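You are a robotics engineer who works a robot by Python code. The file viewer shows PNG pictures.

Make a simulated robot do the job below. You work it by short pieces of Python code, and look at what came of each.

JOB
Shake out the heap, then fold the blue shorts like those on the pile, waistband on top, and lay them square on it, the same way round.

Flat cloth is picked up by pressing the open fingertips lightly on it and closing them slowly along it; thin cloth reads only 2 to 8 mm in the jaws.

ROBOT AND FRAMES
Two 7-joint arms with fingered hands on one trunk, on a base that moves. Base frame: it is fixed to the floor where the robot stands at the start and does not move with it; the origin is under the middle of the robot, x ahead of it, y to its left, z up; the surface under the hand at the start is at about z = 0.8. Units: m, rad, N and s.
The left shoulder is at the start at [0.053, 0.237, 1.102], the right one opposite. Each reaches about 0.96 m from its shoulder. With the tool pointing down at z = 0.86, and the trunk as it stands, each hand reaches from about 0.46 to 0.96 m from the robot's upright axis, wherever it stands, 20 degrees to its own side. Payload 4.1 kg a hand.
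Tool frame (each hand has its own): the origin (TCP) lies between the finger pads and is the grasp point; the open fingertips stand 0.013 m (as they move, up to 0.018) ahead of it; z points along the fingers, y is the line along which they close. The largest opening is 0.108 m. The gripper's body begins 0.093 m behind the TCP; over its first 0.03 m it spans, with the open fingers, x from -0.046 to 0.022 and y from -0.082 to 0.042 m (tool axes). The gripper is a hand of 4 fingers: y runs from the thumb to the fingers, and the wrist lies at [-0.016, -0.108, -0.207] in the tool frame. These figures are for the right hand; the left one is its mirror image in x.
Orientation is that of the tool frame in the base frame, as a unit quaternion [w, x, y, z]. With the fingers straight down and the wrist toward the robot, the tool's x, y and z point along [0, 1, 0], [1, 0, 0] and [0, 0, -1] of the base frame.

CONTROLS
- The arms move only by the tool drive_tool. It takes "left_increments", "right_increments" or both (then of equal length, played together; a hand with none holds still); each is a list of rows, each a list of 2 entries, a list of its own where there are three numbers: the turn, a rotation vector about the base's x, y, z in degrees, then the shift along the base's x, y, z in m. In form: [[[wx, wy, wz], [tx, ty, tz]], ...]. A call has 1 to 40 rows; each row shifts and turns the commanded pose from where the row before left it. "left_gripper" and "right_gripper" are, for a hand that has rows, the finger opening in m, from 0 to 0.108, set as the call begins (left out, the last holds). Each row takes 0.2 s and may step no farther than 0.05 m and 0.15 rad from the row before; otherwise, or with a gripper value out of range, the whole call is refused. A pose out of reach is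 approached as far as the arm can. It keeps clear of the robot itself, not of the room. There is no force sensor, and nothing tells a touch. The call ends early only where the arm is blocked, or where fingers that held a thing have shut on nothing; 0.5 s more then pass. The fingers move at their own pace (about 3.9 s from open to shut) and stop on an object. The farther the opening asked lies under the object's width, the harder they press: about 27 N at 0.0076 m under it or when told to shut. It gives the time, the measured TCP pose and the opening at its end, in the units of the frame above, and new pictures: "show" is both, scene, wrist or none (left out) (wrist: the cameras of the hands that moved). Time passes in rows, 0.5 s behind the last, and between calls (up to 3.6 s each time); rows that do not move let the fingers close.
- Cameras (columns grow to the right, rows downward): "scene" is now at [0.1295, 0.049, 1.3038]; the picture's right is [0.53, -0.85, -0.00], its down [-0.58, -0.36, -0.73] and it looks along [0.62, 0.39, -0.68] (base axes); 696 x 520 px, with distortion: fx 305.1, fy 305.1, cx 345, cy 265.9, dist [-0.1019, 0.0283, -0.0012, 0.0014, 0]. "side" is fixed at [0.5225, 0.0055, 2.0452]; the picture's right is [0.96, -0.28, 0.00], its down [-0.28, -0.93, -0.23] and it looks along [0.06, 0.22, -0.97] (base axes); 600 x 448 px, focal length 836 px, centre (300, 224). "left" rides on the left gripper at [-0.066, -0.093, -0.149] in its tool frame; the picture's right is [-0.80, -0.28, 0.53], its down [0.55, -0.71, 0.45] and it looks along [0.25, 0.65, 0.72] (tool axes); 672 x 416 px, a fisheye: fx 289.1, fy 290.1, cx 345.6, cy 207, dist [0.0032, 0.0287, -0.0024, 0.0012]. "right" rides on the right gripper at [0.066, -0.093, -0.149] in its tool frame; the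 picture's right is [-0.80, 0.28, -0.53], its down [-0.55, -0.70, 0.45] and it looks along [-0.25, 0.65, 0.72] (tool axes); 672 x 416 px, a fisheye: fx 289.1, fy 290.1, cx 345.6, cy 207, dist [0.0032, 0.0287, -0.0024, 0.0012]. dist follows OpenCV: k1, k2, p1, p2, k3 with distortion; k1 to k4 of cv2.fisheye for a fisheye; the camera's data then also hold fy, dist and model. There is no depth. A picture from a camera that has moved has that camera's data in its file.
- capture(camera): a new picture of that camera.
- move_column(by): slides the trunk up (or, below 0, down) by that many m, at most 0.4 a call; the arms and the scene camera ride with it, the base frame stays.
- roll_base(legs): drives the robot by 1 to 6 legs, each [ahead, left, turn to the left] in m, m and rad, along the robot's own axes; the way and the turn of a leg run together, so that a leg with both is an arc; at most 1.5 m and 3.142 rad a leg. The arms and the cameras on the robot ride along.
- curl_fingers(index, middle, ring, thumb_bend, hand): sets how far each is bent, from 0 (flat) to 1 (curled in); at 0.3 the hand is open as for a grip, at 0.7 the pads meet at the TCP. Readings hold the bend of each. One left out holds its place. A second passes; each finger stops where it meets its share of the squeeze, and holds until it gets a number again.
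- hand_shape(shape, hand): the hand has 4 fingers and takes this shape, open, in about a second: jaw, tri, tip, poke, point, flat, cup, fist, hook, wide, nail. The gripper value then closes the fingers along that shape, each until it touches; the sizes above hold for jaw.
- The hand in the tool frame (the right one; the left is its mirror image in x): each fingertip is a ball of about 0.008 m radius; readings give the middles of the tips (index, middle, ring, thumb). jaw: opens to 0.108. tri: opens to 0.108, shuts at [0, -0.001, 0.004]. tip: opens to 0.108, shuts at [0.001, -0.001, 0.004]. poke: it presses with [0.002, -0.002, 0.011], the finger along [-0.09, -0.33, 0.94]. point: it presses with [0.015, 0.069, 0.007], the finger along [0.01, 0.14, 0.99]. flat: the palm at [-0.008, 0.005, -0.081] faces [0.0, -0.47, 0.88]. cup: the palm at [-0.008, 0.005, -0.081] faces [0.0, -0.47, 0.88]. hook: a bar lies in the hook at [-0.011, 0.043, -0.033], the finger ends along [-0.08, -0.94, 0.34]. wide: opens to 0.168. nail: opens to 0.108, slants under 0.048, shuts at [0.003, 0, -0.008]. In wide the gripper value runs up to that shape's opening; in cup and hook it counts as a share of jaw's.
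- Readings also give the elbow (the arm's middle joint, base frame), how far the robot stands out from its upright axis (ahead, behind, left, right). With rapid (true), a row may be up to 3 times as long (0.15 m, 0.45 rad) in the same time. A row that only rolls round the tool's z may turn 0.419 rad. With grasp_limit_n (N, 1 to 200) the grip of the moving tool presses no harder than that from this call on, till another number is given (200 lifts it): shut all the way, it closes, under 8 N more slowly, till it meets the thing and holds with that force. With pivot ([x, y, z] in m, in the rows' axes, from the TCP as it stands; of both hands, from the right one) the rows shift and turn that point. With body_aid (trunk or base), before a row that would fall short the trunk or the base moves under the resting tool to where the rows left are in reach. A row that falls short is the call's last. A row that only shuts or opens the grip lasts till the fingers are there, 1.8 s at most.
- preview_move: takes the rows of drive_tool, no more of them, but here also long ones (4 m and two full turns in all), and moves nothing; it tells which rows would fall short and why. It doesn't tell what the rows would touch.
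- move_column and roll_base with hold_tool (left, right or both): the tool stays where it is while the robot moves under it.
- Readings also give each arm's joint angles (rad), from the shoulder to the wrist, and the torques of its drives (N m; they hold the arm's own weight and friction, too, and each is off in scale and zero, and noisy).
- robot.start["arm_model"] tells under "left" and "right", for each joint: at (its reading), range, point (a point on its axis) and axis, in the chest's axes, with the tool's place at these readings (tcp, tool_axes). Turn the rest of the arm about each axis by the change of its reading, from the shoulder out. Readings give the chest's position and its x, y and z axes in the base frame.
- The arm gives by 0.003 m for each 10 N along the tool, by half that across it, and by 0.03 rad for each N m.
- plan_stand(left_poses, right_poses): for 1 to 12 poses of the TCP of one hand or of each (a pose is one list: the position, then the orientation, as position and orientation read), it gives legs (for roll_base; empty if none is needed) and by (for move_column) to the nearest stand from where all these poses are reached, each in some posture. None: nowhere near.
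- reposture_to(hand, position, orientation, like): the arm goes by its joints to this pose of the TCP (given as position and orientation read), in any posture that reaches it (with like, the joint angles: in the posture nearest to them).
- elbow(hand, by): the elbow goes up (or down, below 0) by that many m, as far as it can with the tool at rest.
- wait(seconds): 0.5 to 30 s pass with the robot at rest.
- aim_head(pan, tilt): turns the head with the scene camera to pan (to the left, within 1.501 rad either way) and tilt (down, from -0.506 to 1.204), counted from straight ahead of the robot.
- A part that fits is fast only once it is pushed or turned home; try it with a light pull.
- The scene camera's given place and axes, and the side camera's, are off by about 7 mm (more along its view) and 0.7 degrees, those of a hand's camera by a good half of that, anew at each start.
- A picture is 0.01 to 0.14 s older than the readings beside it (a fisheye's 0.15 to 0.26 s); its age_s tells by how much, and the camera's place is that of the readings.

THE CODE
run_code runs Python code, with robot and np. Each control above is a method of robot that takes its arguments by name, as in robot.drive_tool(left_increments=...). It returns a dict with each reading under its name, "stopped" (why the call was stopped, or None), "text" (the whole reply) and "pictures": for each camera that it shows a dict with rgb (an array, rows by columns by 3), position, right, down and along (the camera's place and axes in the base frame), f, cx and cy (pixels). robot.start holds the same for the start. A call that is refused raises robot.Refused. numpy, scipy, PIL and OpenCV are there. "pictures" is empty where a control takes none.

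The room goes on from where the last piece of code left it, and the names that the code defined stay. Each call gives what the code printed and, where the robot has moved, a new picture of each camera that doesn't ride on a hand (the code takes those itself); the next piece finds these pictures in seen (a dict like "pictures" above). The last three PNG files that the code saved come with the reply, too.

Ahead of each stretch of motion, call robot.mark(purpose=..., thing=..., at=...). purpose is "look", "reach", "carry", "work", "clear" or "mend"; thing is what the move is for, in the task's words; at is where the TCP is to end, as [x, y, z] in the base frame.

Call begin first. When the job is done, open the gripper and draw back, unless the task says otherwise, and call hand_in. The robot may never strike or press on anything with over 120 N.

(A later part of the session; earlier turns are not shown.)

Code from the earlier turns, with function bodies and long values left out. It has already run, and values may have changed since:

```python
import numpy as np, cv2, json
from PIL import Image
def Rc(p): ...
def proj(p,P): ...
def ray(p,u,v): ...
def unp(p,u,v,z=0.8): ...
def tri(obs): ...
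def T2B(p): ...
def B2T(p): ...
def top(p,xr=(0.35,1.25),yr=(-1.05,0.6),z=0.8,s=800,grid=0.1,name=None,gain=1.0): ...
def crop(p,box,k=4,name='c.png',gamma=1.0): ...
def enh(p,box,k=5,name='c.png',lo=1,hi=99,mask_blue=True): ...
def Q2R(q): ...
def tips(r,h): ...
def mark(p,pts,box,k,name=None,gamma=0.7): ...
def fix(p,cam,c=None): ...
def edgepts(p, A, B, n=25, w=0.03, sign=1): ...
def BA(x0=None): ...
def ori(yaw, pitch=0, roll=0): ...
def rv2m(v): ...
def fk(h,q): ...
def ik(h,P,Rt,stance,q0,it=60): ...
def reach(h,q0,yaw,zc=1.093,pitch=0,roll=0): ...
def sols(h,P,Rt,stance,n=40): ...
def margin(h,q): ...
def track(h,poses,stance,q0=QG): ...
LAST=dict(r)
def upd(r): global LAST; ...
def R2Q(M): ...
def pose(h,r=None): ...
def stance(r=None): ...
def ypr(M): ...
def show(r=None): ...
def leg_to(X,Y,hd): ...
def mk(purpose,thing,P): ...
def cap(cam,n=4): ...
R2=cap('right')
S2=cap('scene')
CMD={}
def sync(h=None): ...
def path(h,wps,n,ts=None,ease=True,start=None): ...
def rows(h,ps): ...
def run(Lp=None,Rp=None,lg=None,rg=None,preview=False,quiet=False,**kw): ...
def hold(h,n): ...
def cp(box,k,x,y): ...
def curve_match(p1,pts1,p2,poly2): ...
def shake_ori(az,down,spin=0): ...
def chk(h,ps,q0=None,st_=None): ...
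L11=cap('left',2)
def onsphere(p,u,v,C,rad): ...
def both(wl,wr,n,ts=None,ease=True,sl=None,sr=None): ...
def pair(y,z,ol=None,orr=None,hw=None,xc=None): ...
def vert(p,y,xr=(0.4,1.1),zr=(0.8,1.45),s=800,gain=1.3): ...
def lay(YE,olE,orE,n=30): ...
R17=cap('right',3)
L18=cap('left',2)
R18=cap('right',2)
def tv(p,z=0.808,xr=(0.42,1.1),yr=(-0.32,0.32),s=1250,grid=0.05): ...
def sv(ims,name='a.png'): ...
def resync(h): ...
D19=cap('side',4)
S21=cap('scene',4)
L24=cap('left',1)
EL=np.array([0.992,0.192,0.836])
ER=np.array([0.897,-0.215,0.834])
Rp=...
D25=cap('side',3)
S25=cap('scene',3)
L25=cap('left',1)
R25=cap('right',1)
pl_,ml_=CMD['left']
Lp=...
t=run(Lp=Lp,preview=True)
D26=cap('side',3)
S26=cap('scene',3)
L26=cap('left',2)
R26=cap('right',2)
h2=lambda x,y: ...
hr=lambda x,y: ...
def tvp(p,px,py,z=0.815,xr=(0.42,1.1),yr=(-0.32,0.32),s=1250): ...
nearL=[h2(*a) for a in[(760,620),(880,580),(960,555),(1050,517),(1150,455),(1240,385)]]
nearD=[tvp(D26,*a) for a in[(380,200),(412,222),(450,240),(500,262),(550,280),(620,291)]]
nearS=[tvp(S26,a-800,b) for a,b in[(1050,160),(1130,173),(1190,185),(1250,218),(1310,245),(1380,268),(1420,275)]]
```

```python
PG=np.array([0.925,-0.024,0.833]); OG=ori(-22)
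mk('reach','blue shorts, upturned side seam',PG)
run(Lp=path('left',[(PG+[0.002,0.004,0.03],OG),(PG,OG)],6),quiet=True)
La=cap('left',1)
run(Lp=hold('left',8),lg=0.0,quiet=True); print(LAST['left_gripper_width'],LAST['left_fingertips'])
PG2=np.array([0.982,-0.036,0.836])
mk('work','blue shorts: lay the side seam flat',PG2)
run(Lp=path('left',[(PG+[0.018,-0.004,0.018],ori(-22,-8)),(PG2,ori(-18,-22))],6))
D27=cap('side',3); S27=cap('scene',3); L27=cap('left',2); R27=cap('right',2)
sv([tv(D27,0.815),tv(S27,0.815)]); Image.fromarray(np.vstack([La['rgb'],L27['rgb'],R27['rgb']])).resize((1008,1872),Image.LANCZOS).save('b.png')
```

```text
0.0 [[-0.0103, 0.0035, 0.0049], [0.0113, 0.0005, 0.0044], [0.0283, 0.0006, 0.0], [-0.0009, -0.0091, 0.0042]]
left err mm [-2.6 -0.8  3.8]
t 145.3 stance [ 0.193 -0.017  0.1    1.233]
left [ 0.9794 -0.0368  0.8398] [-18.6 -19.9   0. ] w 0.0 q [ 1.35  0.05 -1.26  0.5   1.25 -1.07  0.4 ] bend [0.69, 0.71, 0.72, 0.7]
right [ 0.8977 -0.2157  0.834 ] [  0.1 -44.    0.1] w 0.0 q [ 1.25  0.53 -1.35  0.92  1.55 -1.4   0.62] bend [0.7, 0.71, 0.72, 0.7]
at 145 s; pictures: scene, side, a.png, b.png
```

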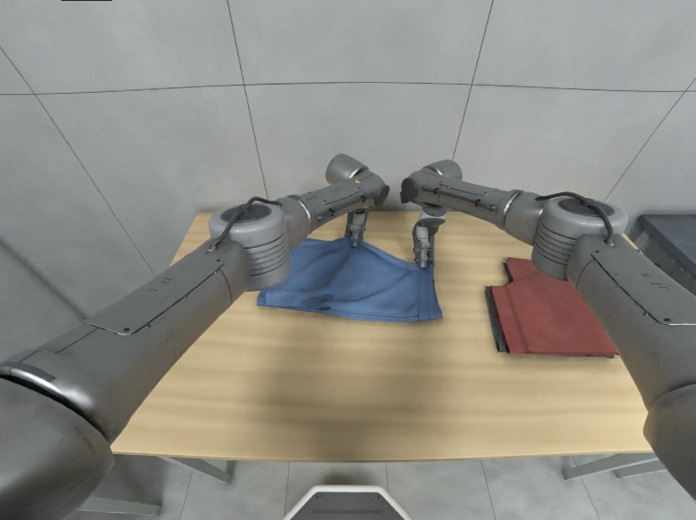

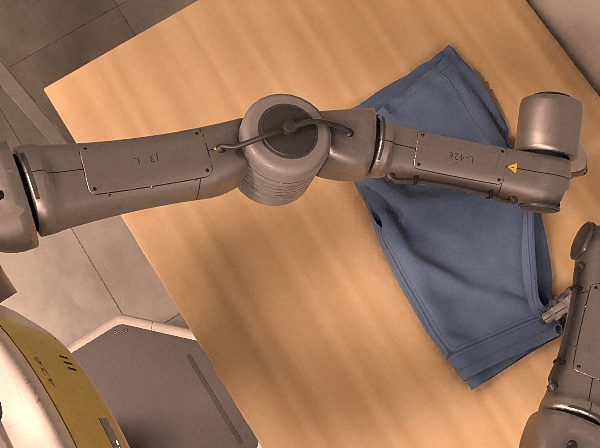

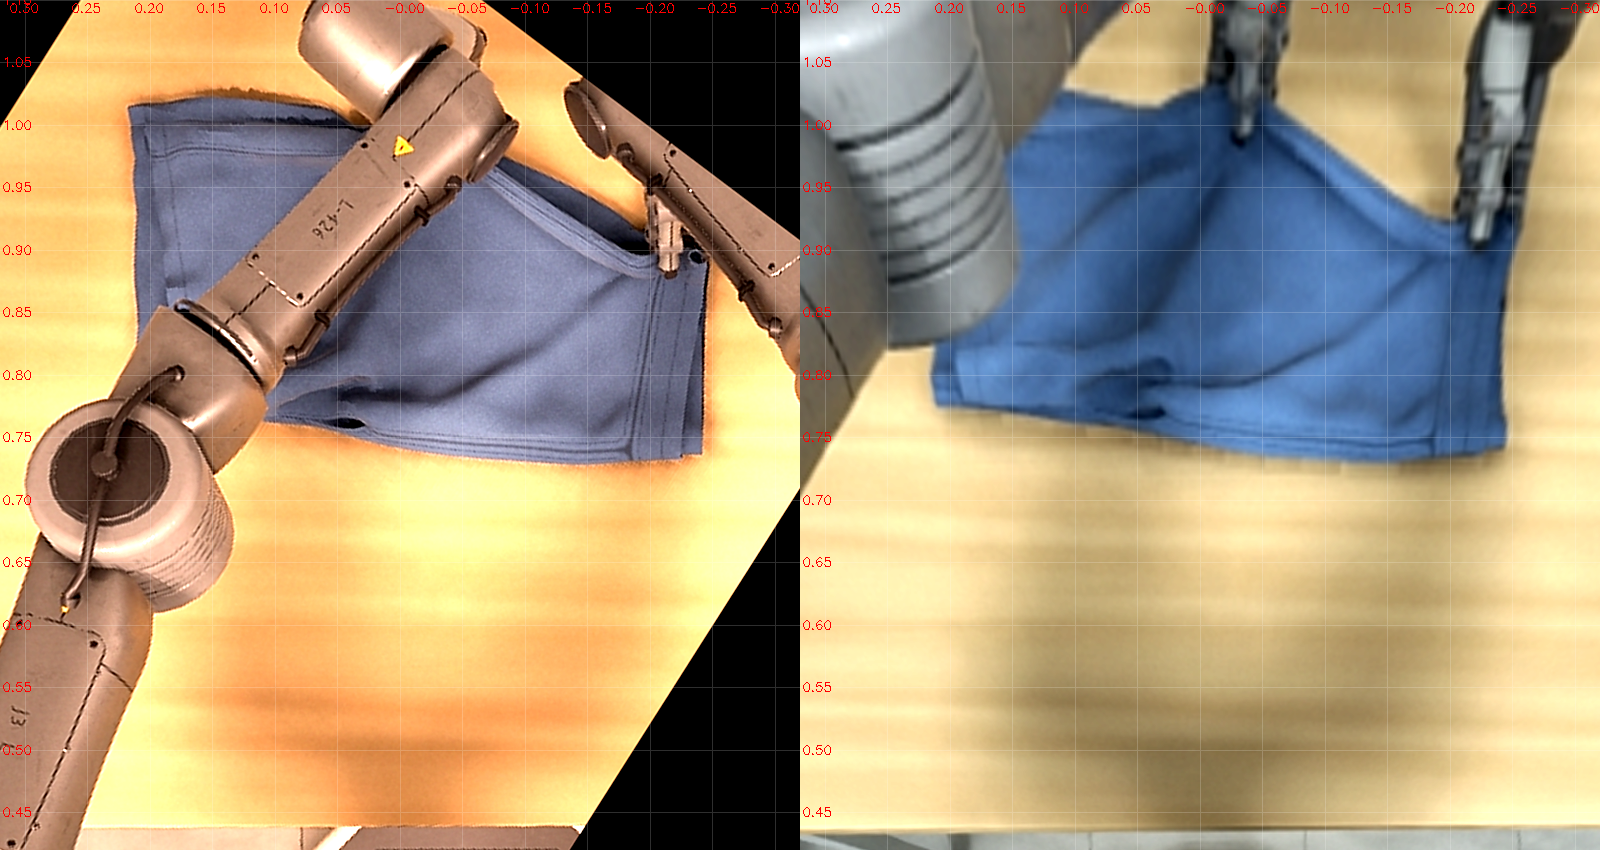

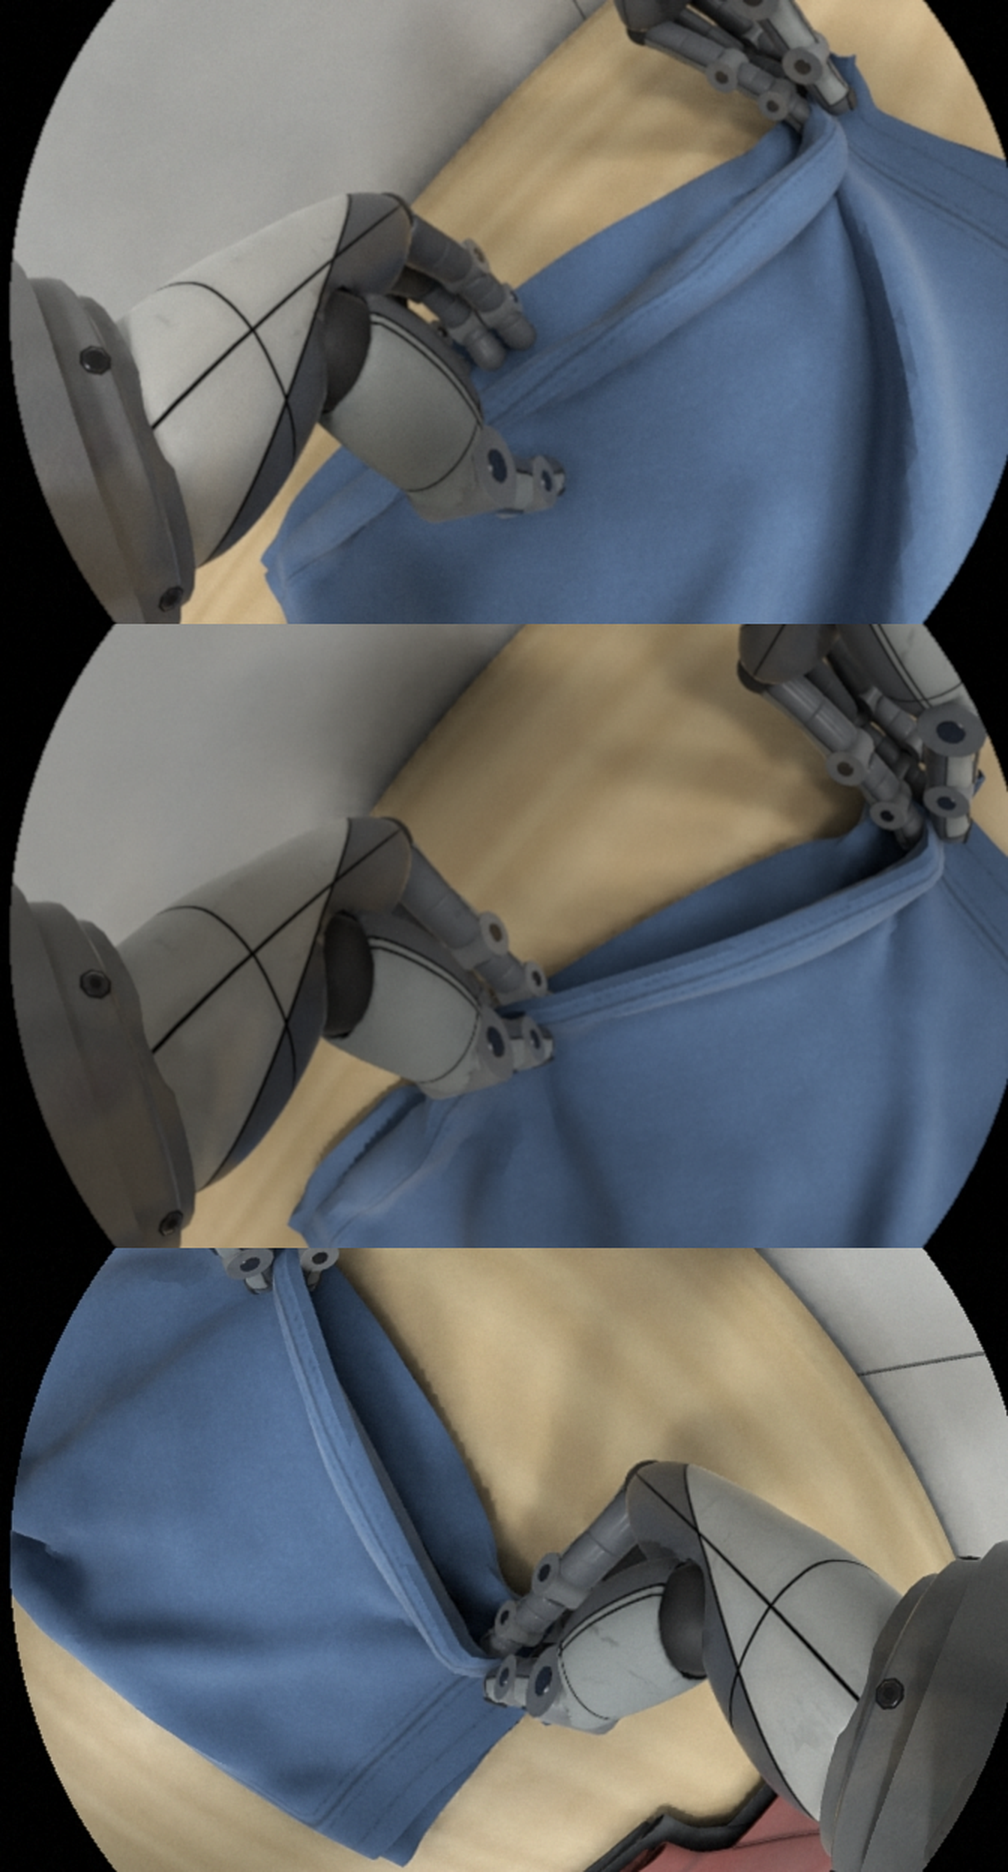

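```python
resync('left')
mk('clear','blue shorts',(0.9,0.0,0.95))
pl_,ml_=CMD['left']; pr_,mr_=CMD['right']
Lp=hold('left',4)+path('left',[(pl_+[0.002,0.003,0.03],ori(-18,-12)),((0.94,0.0,0.95),ori(-30,0))],8,ts=[0.35,1])
Rp=hold('right',4)+path('right',[(pr_+[0.016,0,0.026],ori(0,-32)),((0.86,-0.27,0.95),ori(20,-5))],8,ts=[0.35,1])
t=run(Lp=Lp,Rp=Rp,preview=True)
if 'every row is in reach' in t: run(Lp=Lp,Rp=Rp,lg=0.055,rg=0.055)
D28=cap('side',3); S28=cap('scene',3); L28=cap('left',2); R28=cap('right',2)
sv([tv(D28,0.815),tv(S28,0.815)]); Image.fromarray(np.vstack([L28['rgb'],R28['rgb']])).resize((1344,1664),Image.LANCZOS).save('b.png')
def tp(p,z=0.83,gain=1.5,xr=(0.58,0.98),yr=(-0.72,-0.32)): return top(p,xr=xr,yr=yr,z=z,s=1500,grid=0.05,gain=gain)
Image.fromarray(np.vstack([np.hstack([tp(S27),tp(S21),tp(fix(S2,'scene'))]),np.hstack([tp(fix(R2,'right')),tp(L18),tp(R25)])])).save('c.png')
```

```text
left_increments max step 0.023 max turn 0.072 n 12
right_increments max step 0.029 max turn 0.142 n 12
every row is in reach
left err mm [-3.9  1.9  1.7]
right err mm [-0.2 -0.4  0.3]
t 149.8 stance [ 0.193 -0.017  0.1    1.232]
left [0.9361 0.0019 0.9517] [-30.2   2.    0.1] w 0.0552 q [ 1.18  0.62 -1.18  1.6   0.84 -1.02  0.78] bend [0.49, 0.5, 0.5, 0.49]
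right [ 0.8598 -0.2704  0.9503] [19.8 -5.1  0.2] w 0.0561 q [ 1.14  1.18 -1.33  1.96  1.01 -0.92  0.87] bend [0.5, 0.49, 0.5, 0.5]
at 150 s; pictures: scene, side, a.png, b.png, c.png
```

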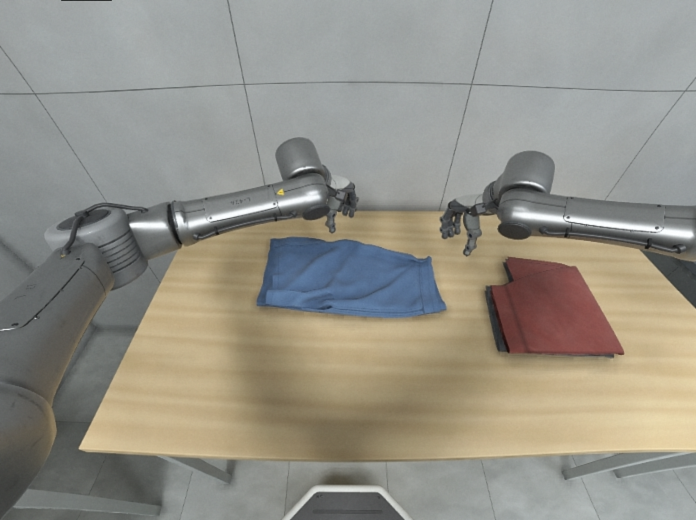

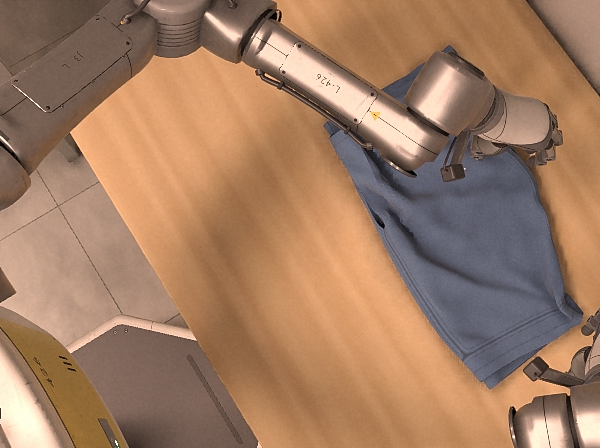

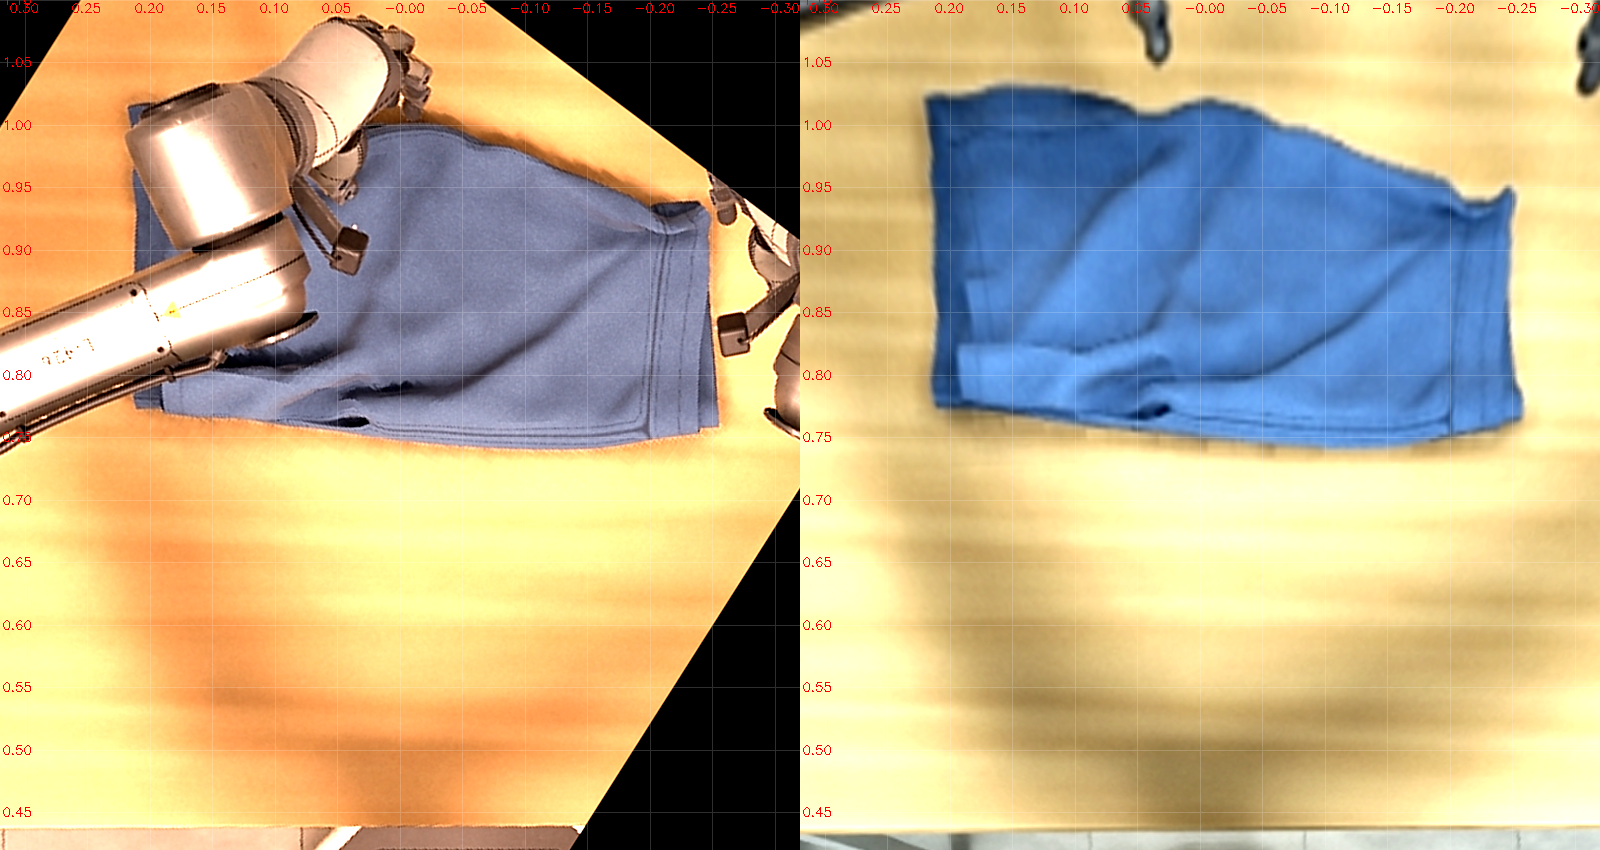

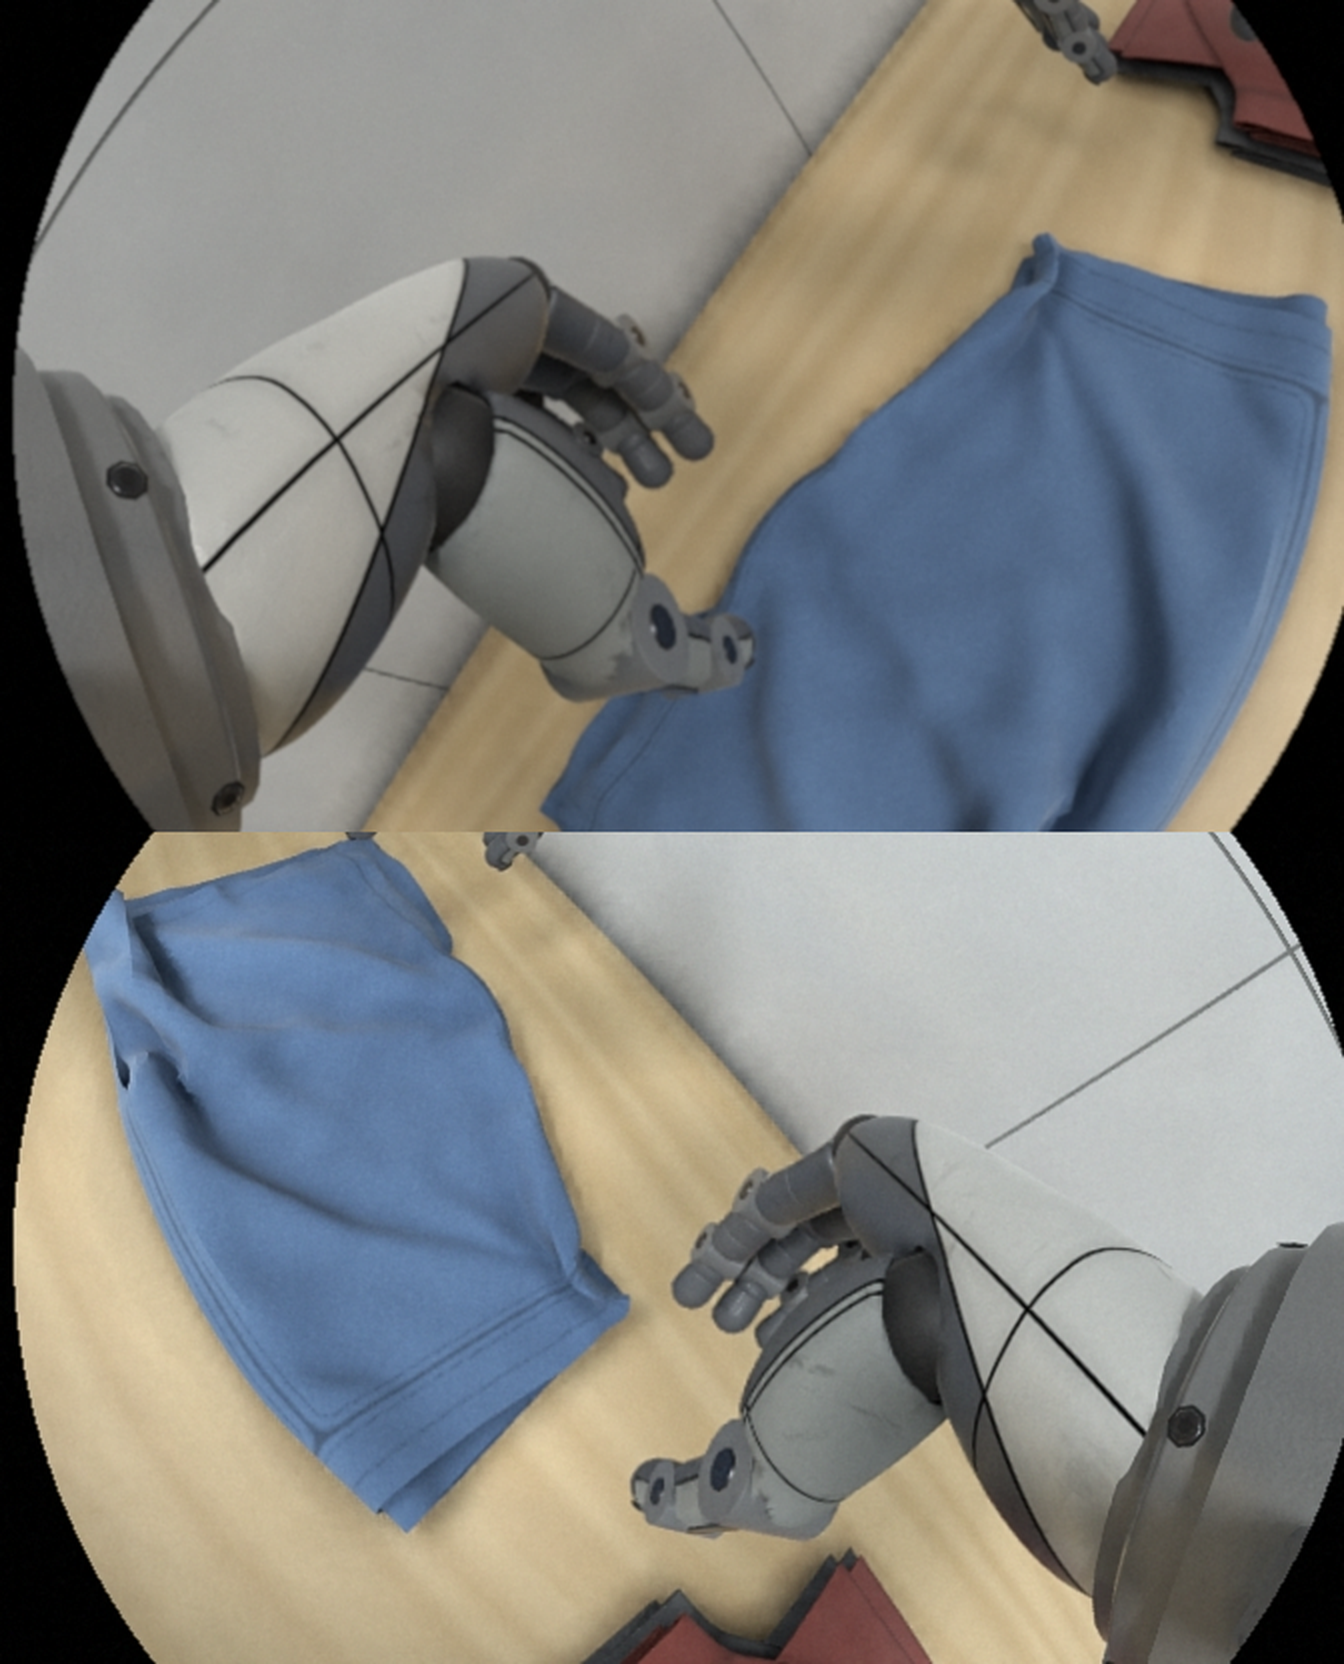

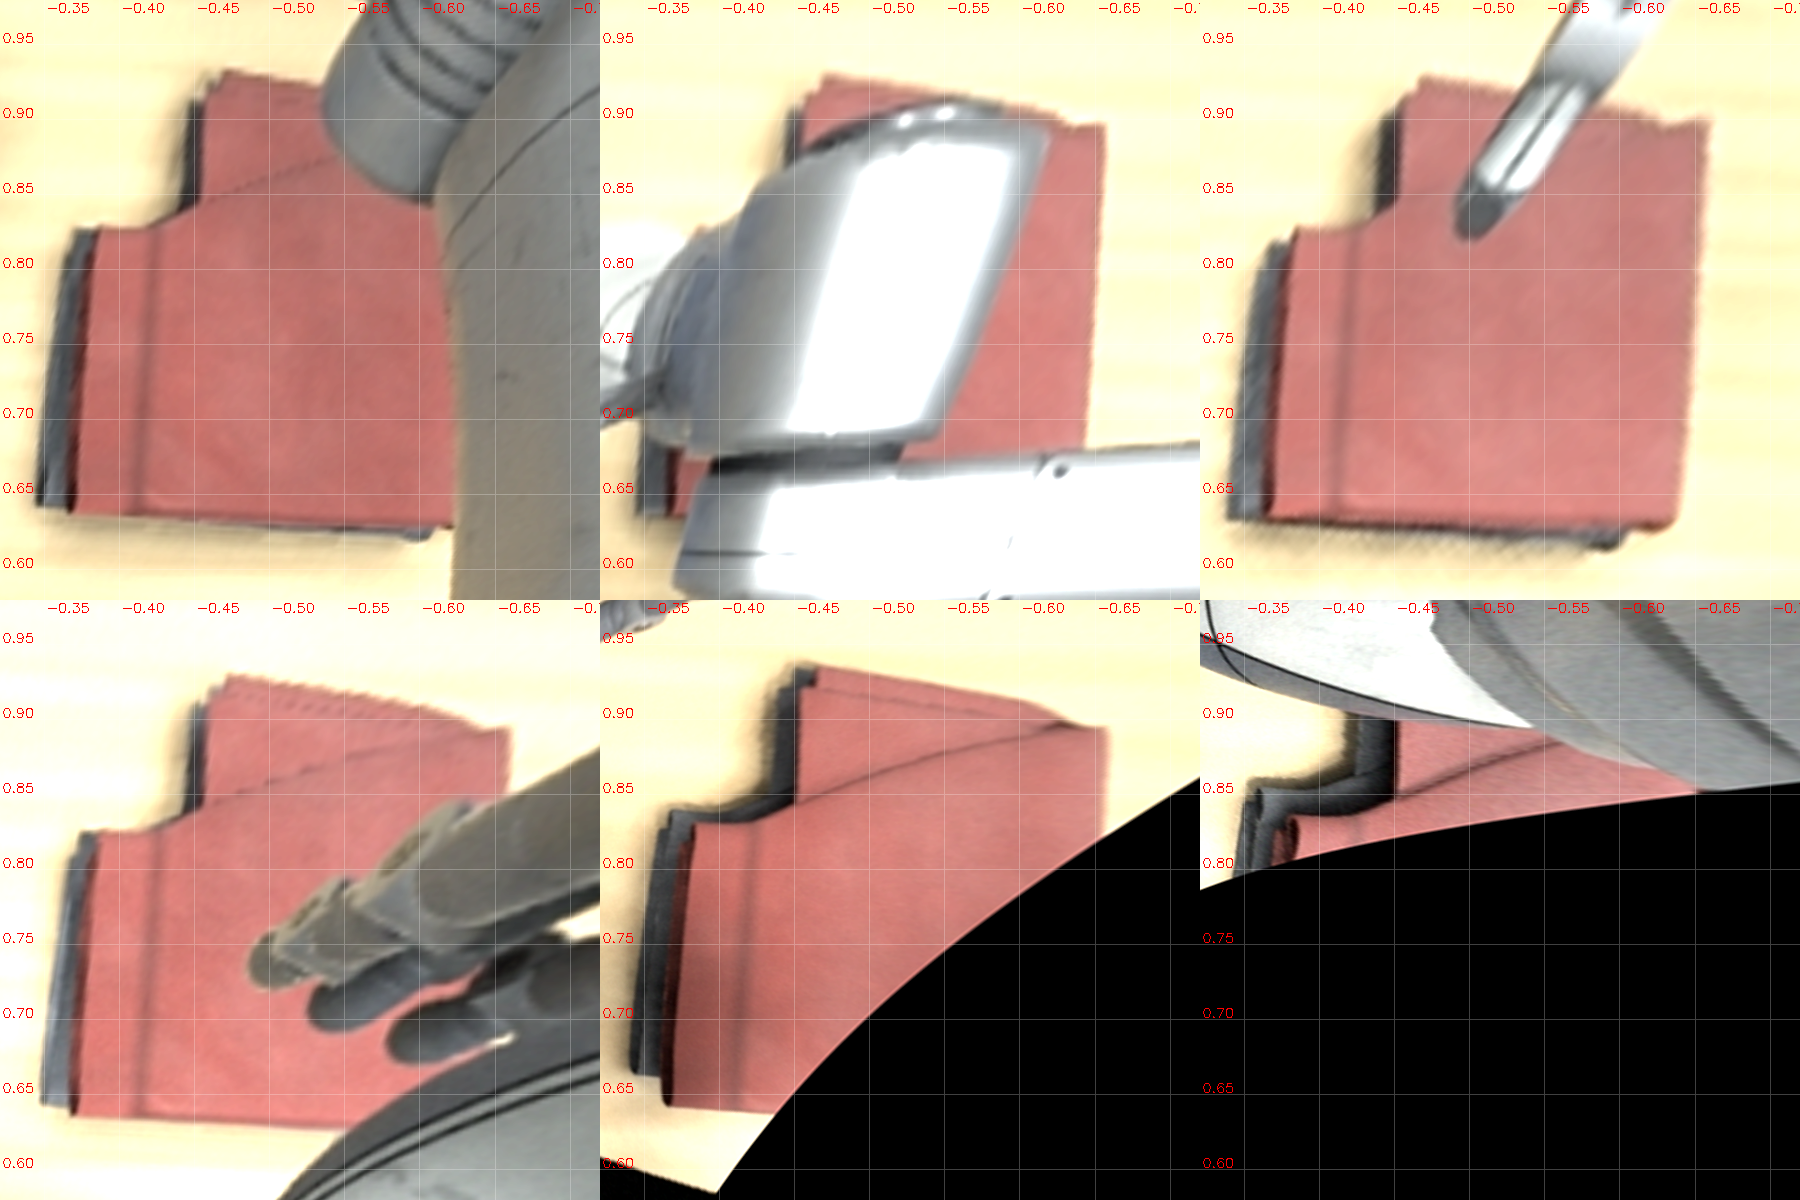

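```python
S28=cap('scene',6); R28=cap('right',5)
enh(S28,(245,228,355,325),12,'a.png'); enh(R28,(30,0,200,150),8,'b.png')
sv([enh(D28,(315,100,435,250),7,None),enh(D25,(300,100,420,250),7,None)],'c.png')
```

```text
at 150 s; pictures: a.png, b.png, c.png
```

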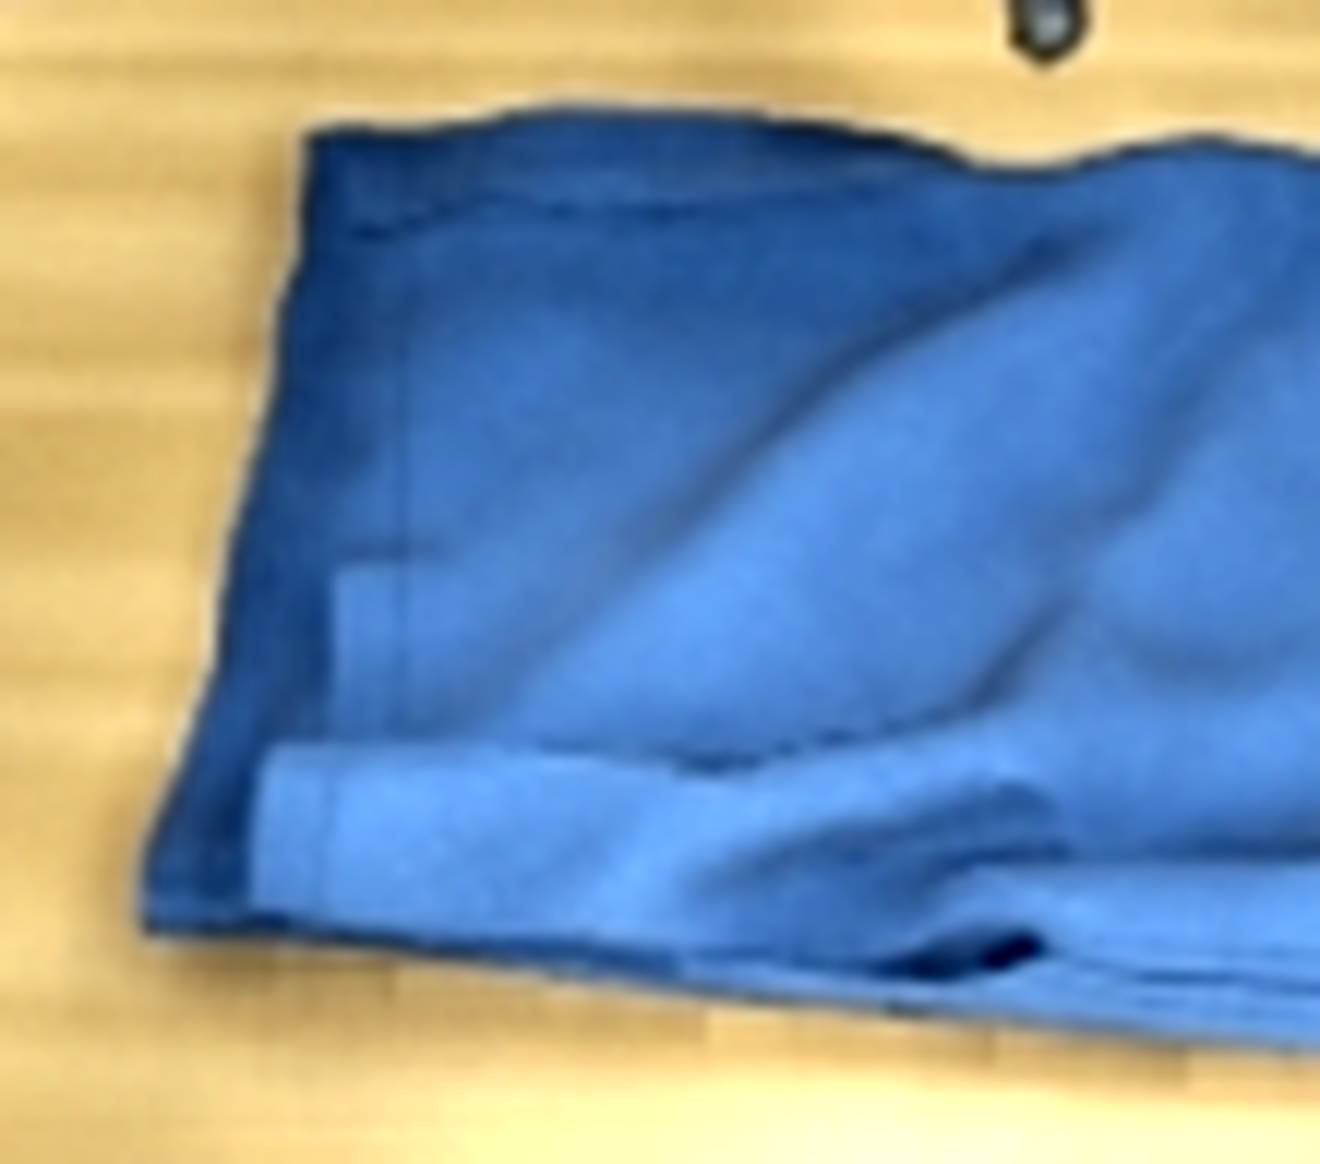

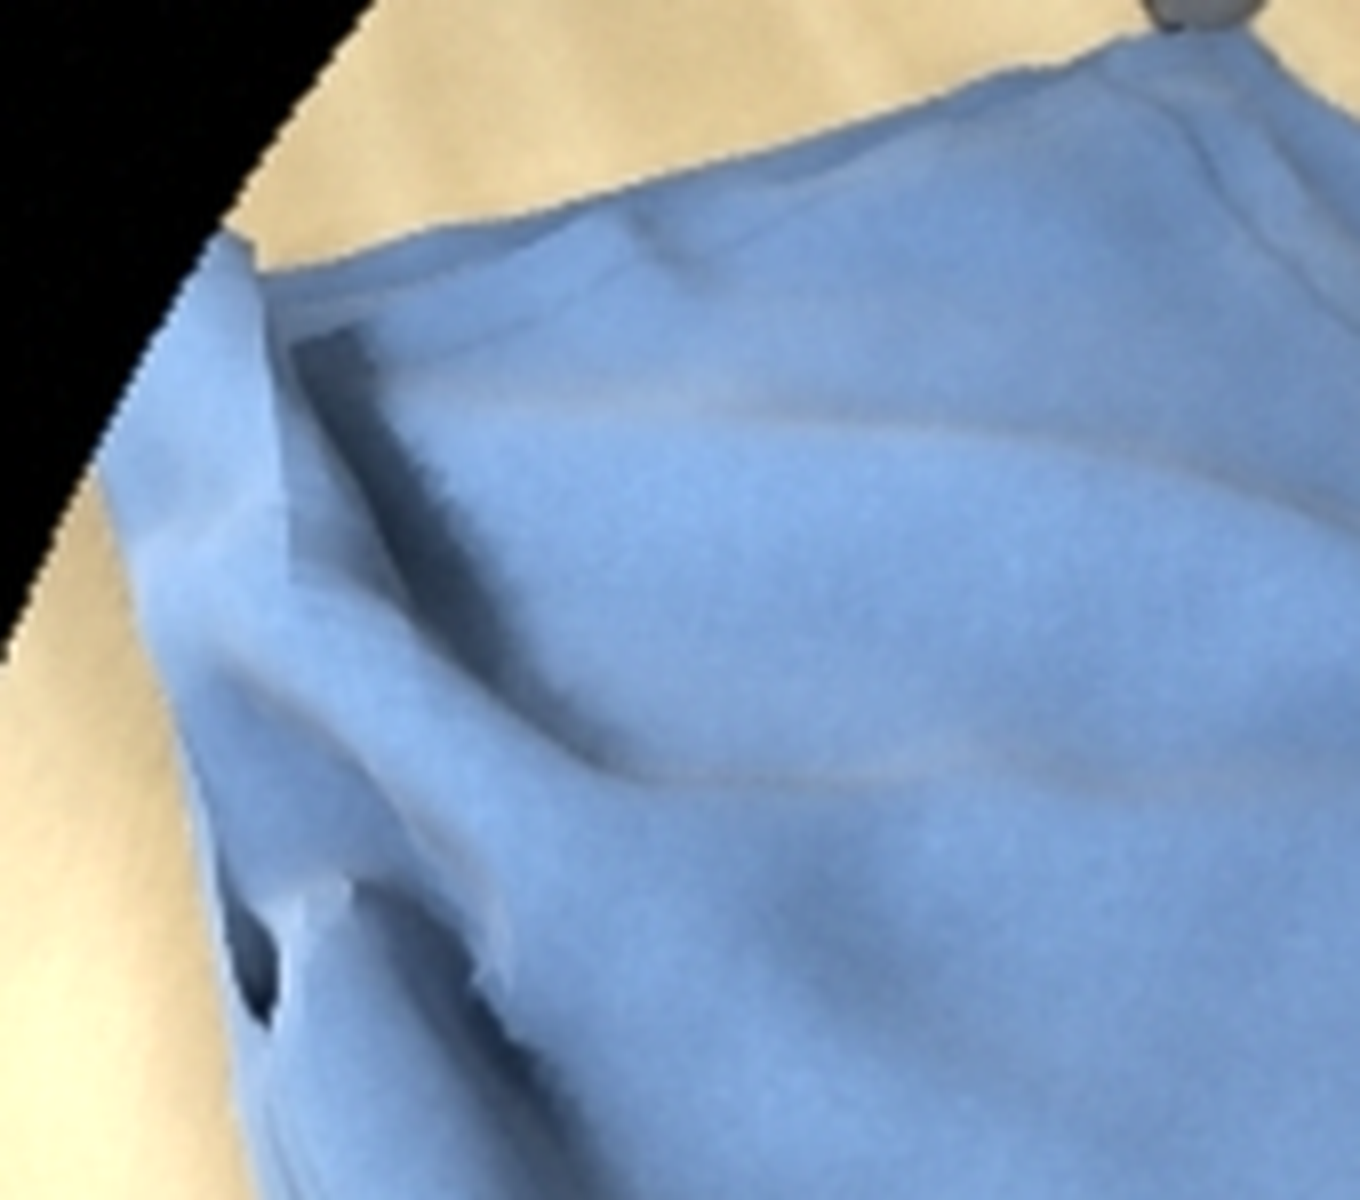

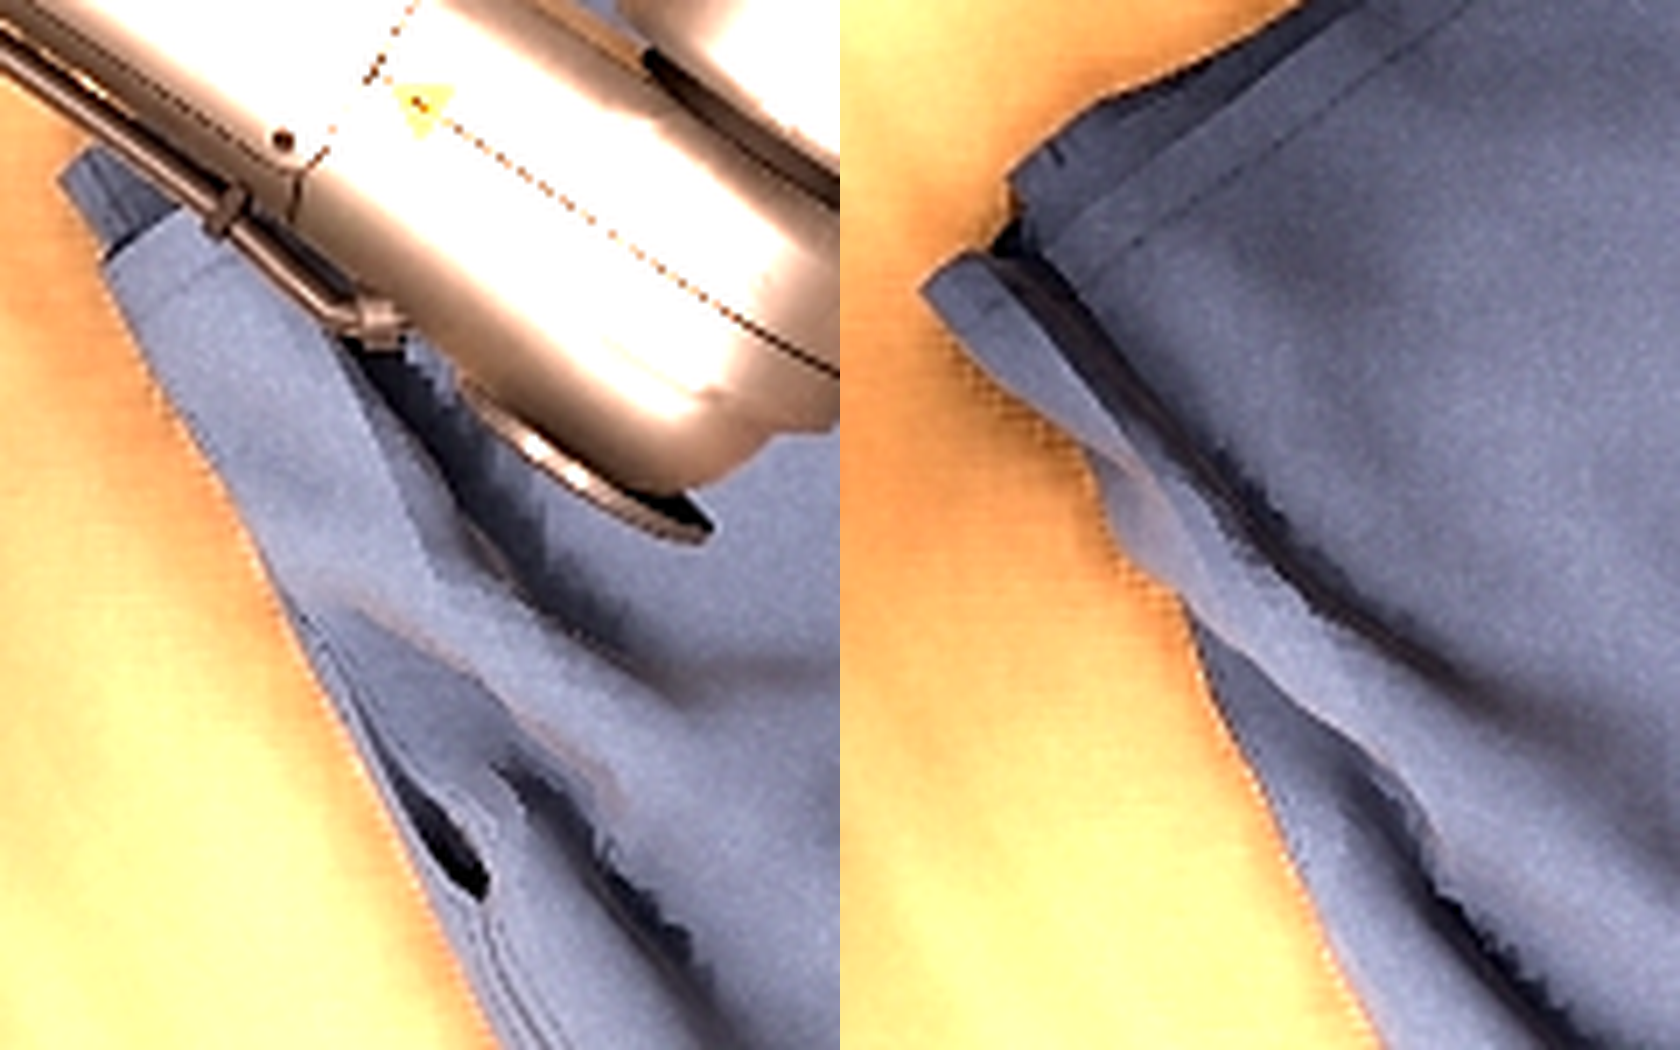

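```python
def rel(P,s_): return rv2m(np.array([0,0,-np.radians(s_[2])]))@(P-[s_[0],s_[1],0])
s18=(0.098,0.119,-35)
# foot of the column's front face, seen by right hand (two poses) and side camera
print('col foot', rel(B2T(tri([(R18,46,205),(R17,33,207)])[0]),s18), rel(B2T(tri([(R18,120,189),(R17,115,200),(D19,46,354)])[0]),s18))
for z in(0.2,0.25,0.3): print(z,rel(B2T(unp(D19,46,354,z)),s18),rel(B2T(unp(R18,120,189,z)),s18))
Image.fromarray(np.hstack([crop(L11,(500,250,672,416),5,None),crop(L24,(450,250,622,416),5,None)])).save('a.png')
for x,z in((0.15,1.0),(0.15,1.1),(0.15,1.25),(0.05,0.9)):
    P=T2B(np.array([0.098,0.119,0])+rv2m(np.array([0,0,np.radians(-35)]))@np.array([x,0,z])); print(x,z,(proj(L11,P)-[500,250])*5)
ST=(0.265,-0.02,0,1.233)
def arc(X,yaw,p0,p1):
    W=[(-0.228,0.815,0),(-0.15,0.96,0.15),(0.025,1.03,0.5),(0.19,0.95,0.85),(0.268,0.838,1)]
    return [((X,y,z),ori(yaw,p0+(p1-p0)*f)) for y,z,f in W]
chk('left',arc(0.905,-88,0,40),st_=ST); chk('right',arc(0.785,88,0,-30),st_=ST);
```

```text
col foot [-0.05813677 -0.12216897  0.26359419] [-0.05040227  0.12615762  0.26238192]
0.2 [-0.07085568  0.13002331  0.2       ] [-0.08914194  0.15296125  0.2       ]
0.25 [-0.05590825  0.1270674   0.25      ] [-0.04940029  0.13339047  0.25      ]
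0.3 [-0.04096081  0.12411149  0.3       ] [-0.00965864  0.11381969  0.3       ]
0.15 1.0 [144.48100806 587.1725637 ]
0.15 1.1 [313.09786125 487.55555914]
0.15 1.25 [575.75593441 306.39199658]
0.05 0.9 [ 76.27973543 810.95102006]
left err 0.000 margin 0.41 q_end [ 0.65  0.68 -0.24  0.9   2.09 -1.6  -1.61] elbow [0.59 0.43 1.02] wrist [0.91 0.48 0.93]
right err 0.000 margin 0.05 q_end [ 1.48 -0.35 -1.47  0.72  1.49 -1.21 -0.18] elbow [ 0.64 -0.02  1.16] wrist [0.8  0.28 1.07]
at 150 s; pictures: a.png
```

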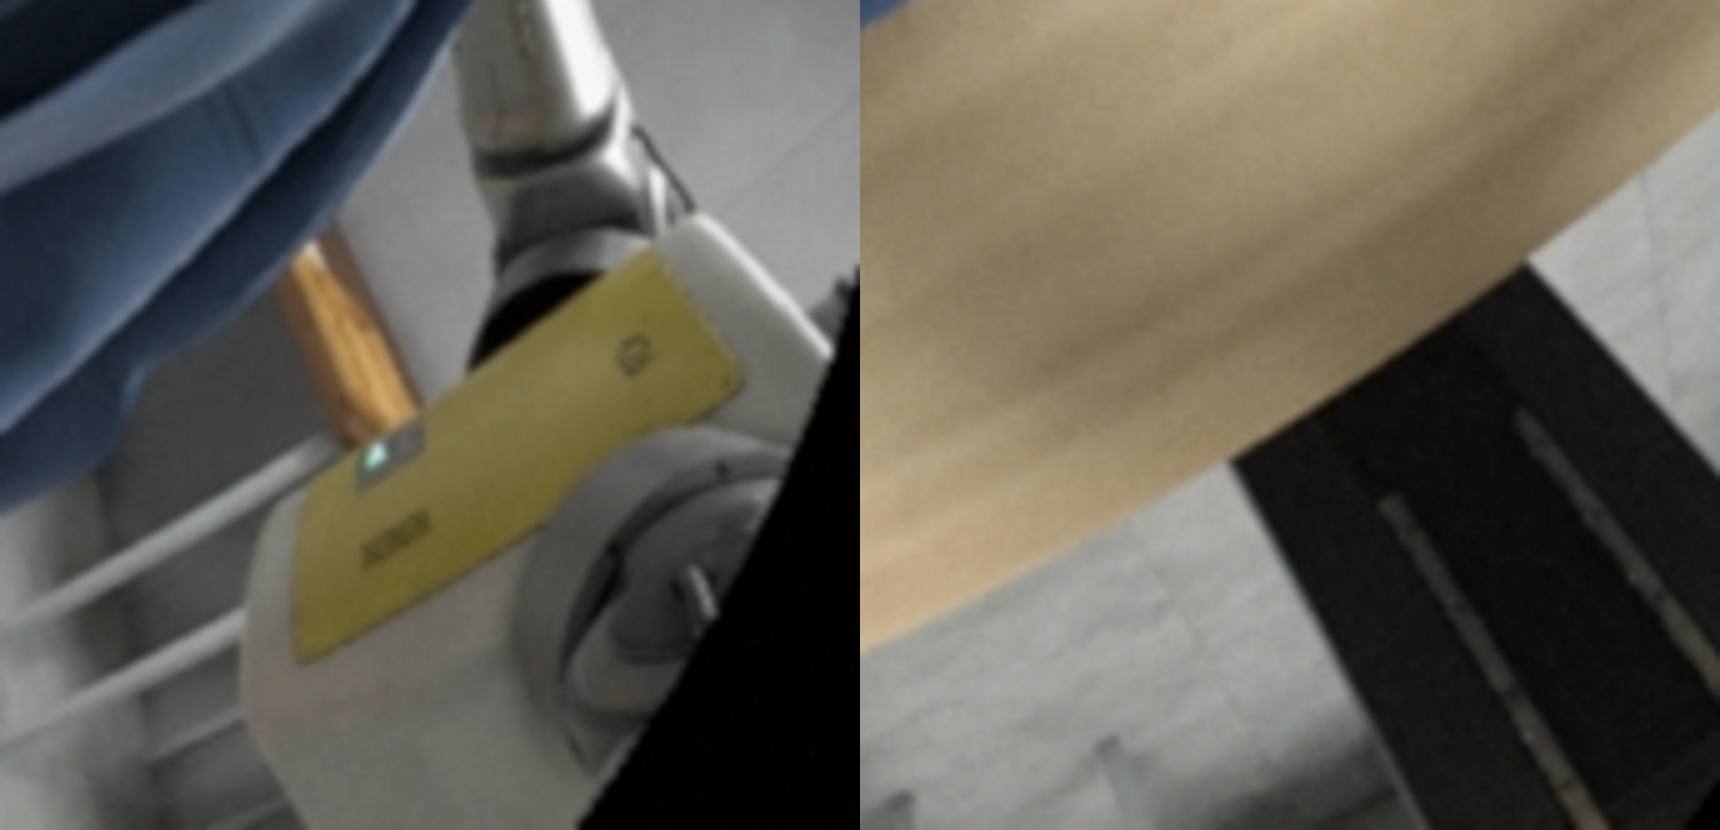

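```python
PLw=np.array([0.897,-0.230,0.8125]); OLw=ori(-88); PRw=np.array([0.785,-0.236,0.8125]); ORw=ori(90)
mk('reach','blue shorts, waistband',PLw)
r=upd(robot.roll_base(legs=[leg_to(0.26,0.0,0)])); sync(); show()
Lp,Rp=both([((0.93,-0.15,0.93),ori(-70)),(PLw+[0,0,0.05],OLw)],[((0.80,-0.27,0.93),ori(68)),(PRw+[0,0,0.05],ORw)],12,ts=[0.6,1])
t=run(Lp=Lp,Rp=Rp,preview=True)
if 'every row is in reach' in t:
    run(Lp=Lp,Rp=Rp,lg=0.05,rg=0.05)
    L29=cap('left',3); R29=cap('right',3); S29=cap('scene',3)
    Image.fromarray(np.vstack([L29['rgb'],R29['rgb']])).resize((1344,1664),Image.LANCZOS).save('b.png')
    sv([tv(p,0.812,(0.70,1.0),(-0.33,-0.13),2600,0.02) for p in(L29,R29,R28)])
```

```text
t 151.5 stance [2.570e-01 1.000e-03 2.150e-01 1.232e+00]
left [1.0027 0.0192 0.9526] [-30.2   2.    0.1] w 0.0552 q [ 1.18  0.62 -1.18  1.6   0.84 -1.02  0.78] bend [0.49, 0.5, 0.5, 0.49]
right [ 0.9263 -0.2533  0.9512] [19.8 -5.1  0.1] w 0.0558 q [ 1.14  1.18 -1.33  1.96  1.01 -0.92  0.87] bend [0.5, 0.49, 0.5, 0.5]
left_increments max step 0.031 max turn 0.123 n 12
right_increments max step 0.023 max turn 0.15 n 12
every row is in reach
left err mm [ 0.9 -0.6 -1.4]
right err mm [ 0.4 -0.2 -0.6]
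t 154.7 stance [2.570e-01 1.000e-03 2.150e-01 1.231e+00]
left [ 0.8979 -0.2306  0.8611] [-88.1  -0.   -0.1] w 0.0507 q [ 1.29  0.08 -1.24  1.08  1.49 -0.88 -0.43] bend [0.51, 0.51, 0.51, 0.51]
right [ 0.7854 -0.2362  0.8619] [89.7  0.2  0.1] w 0.0507 q [ 1.04  1.25 -1.36  2.02  1.85 -0.72 -0.84] bend [0.51, 0.52, 0.51, 0.51]
at 155 s; pictures: scene, side, b.png, a.png
```

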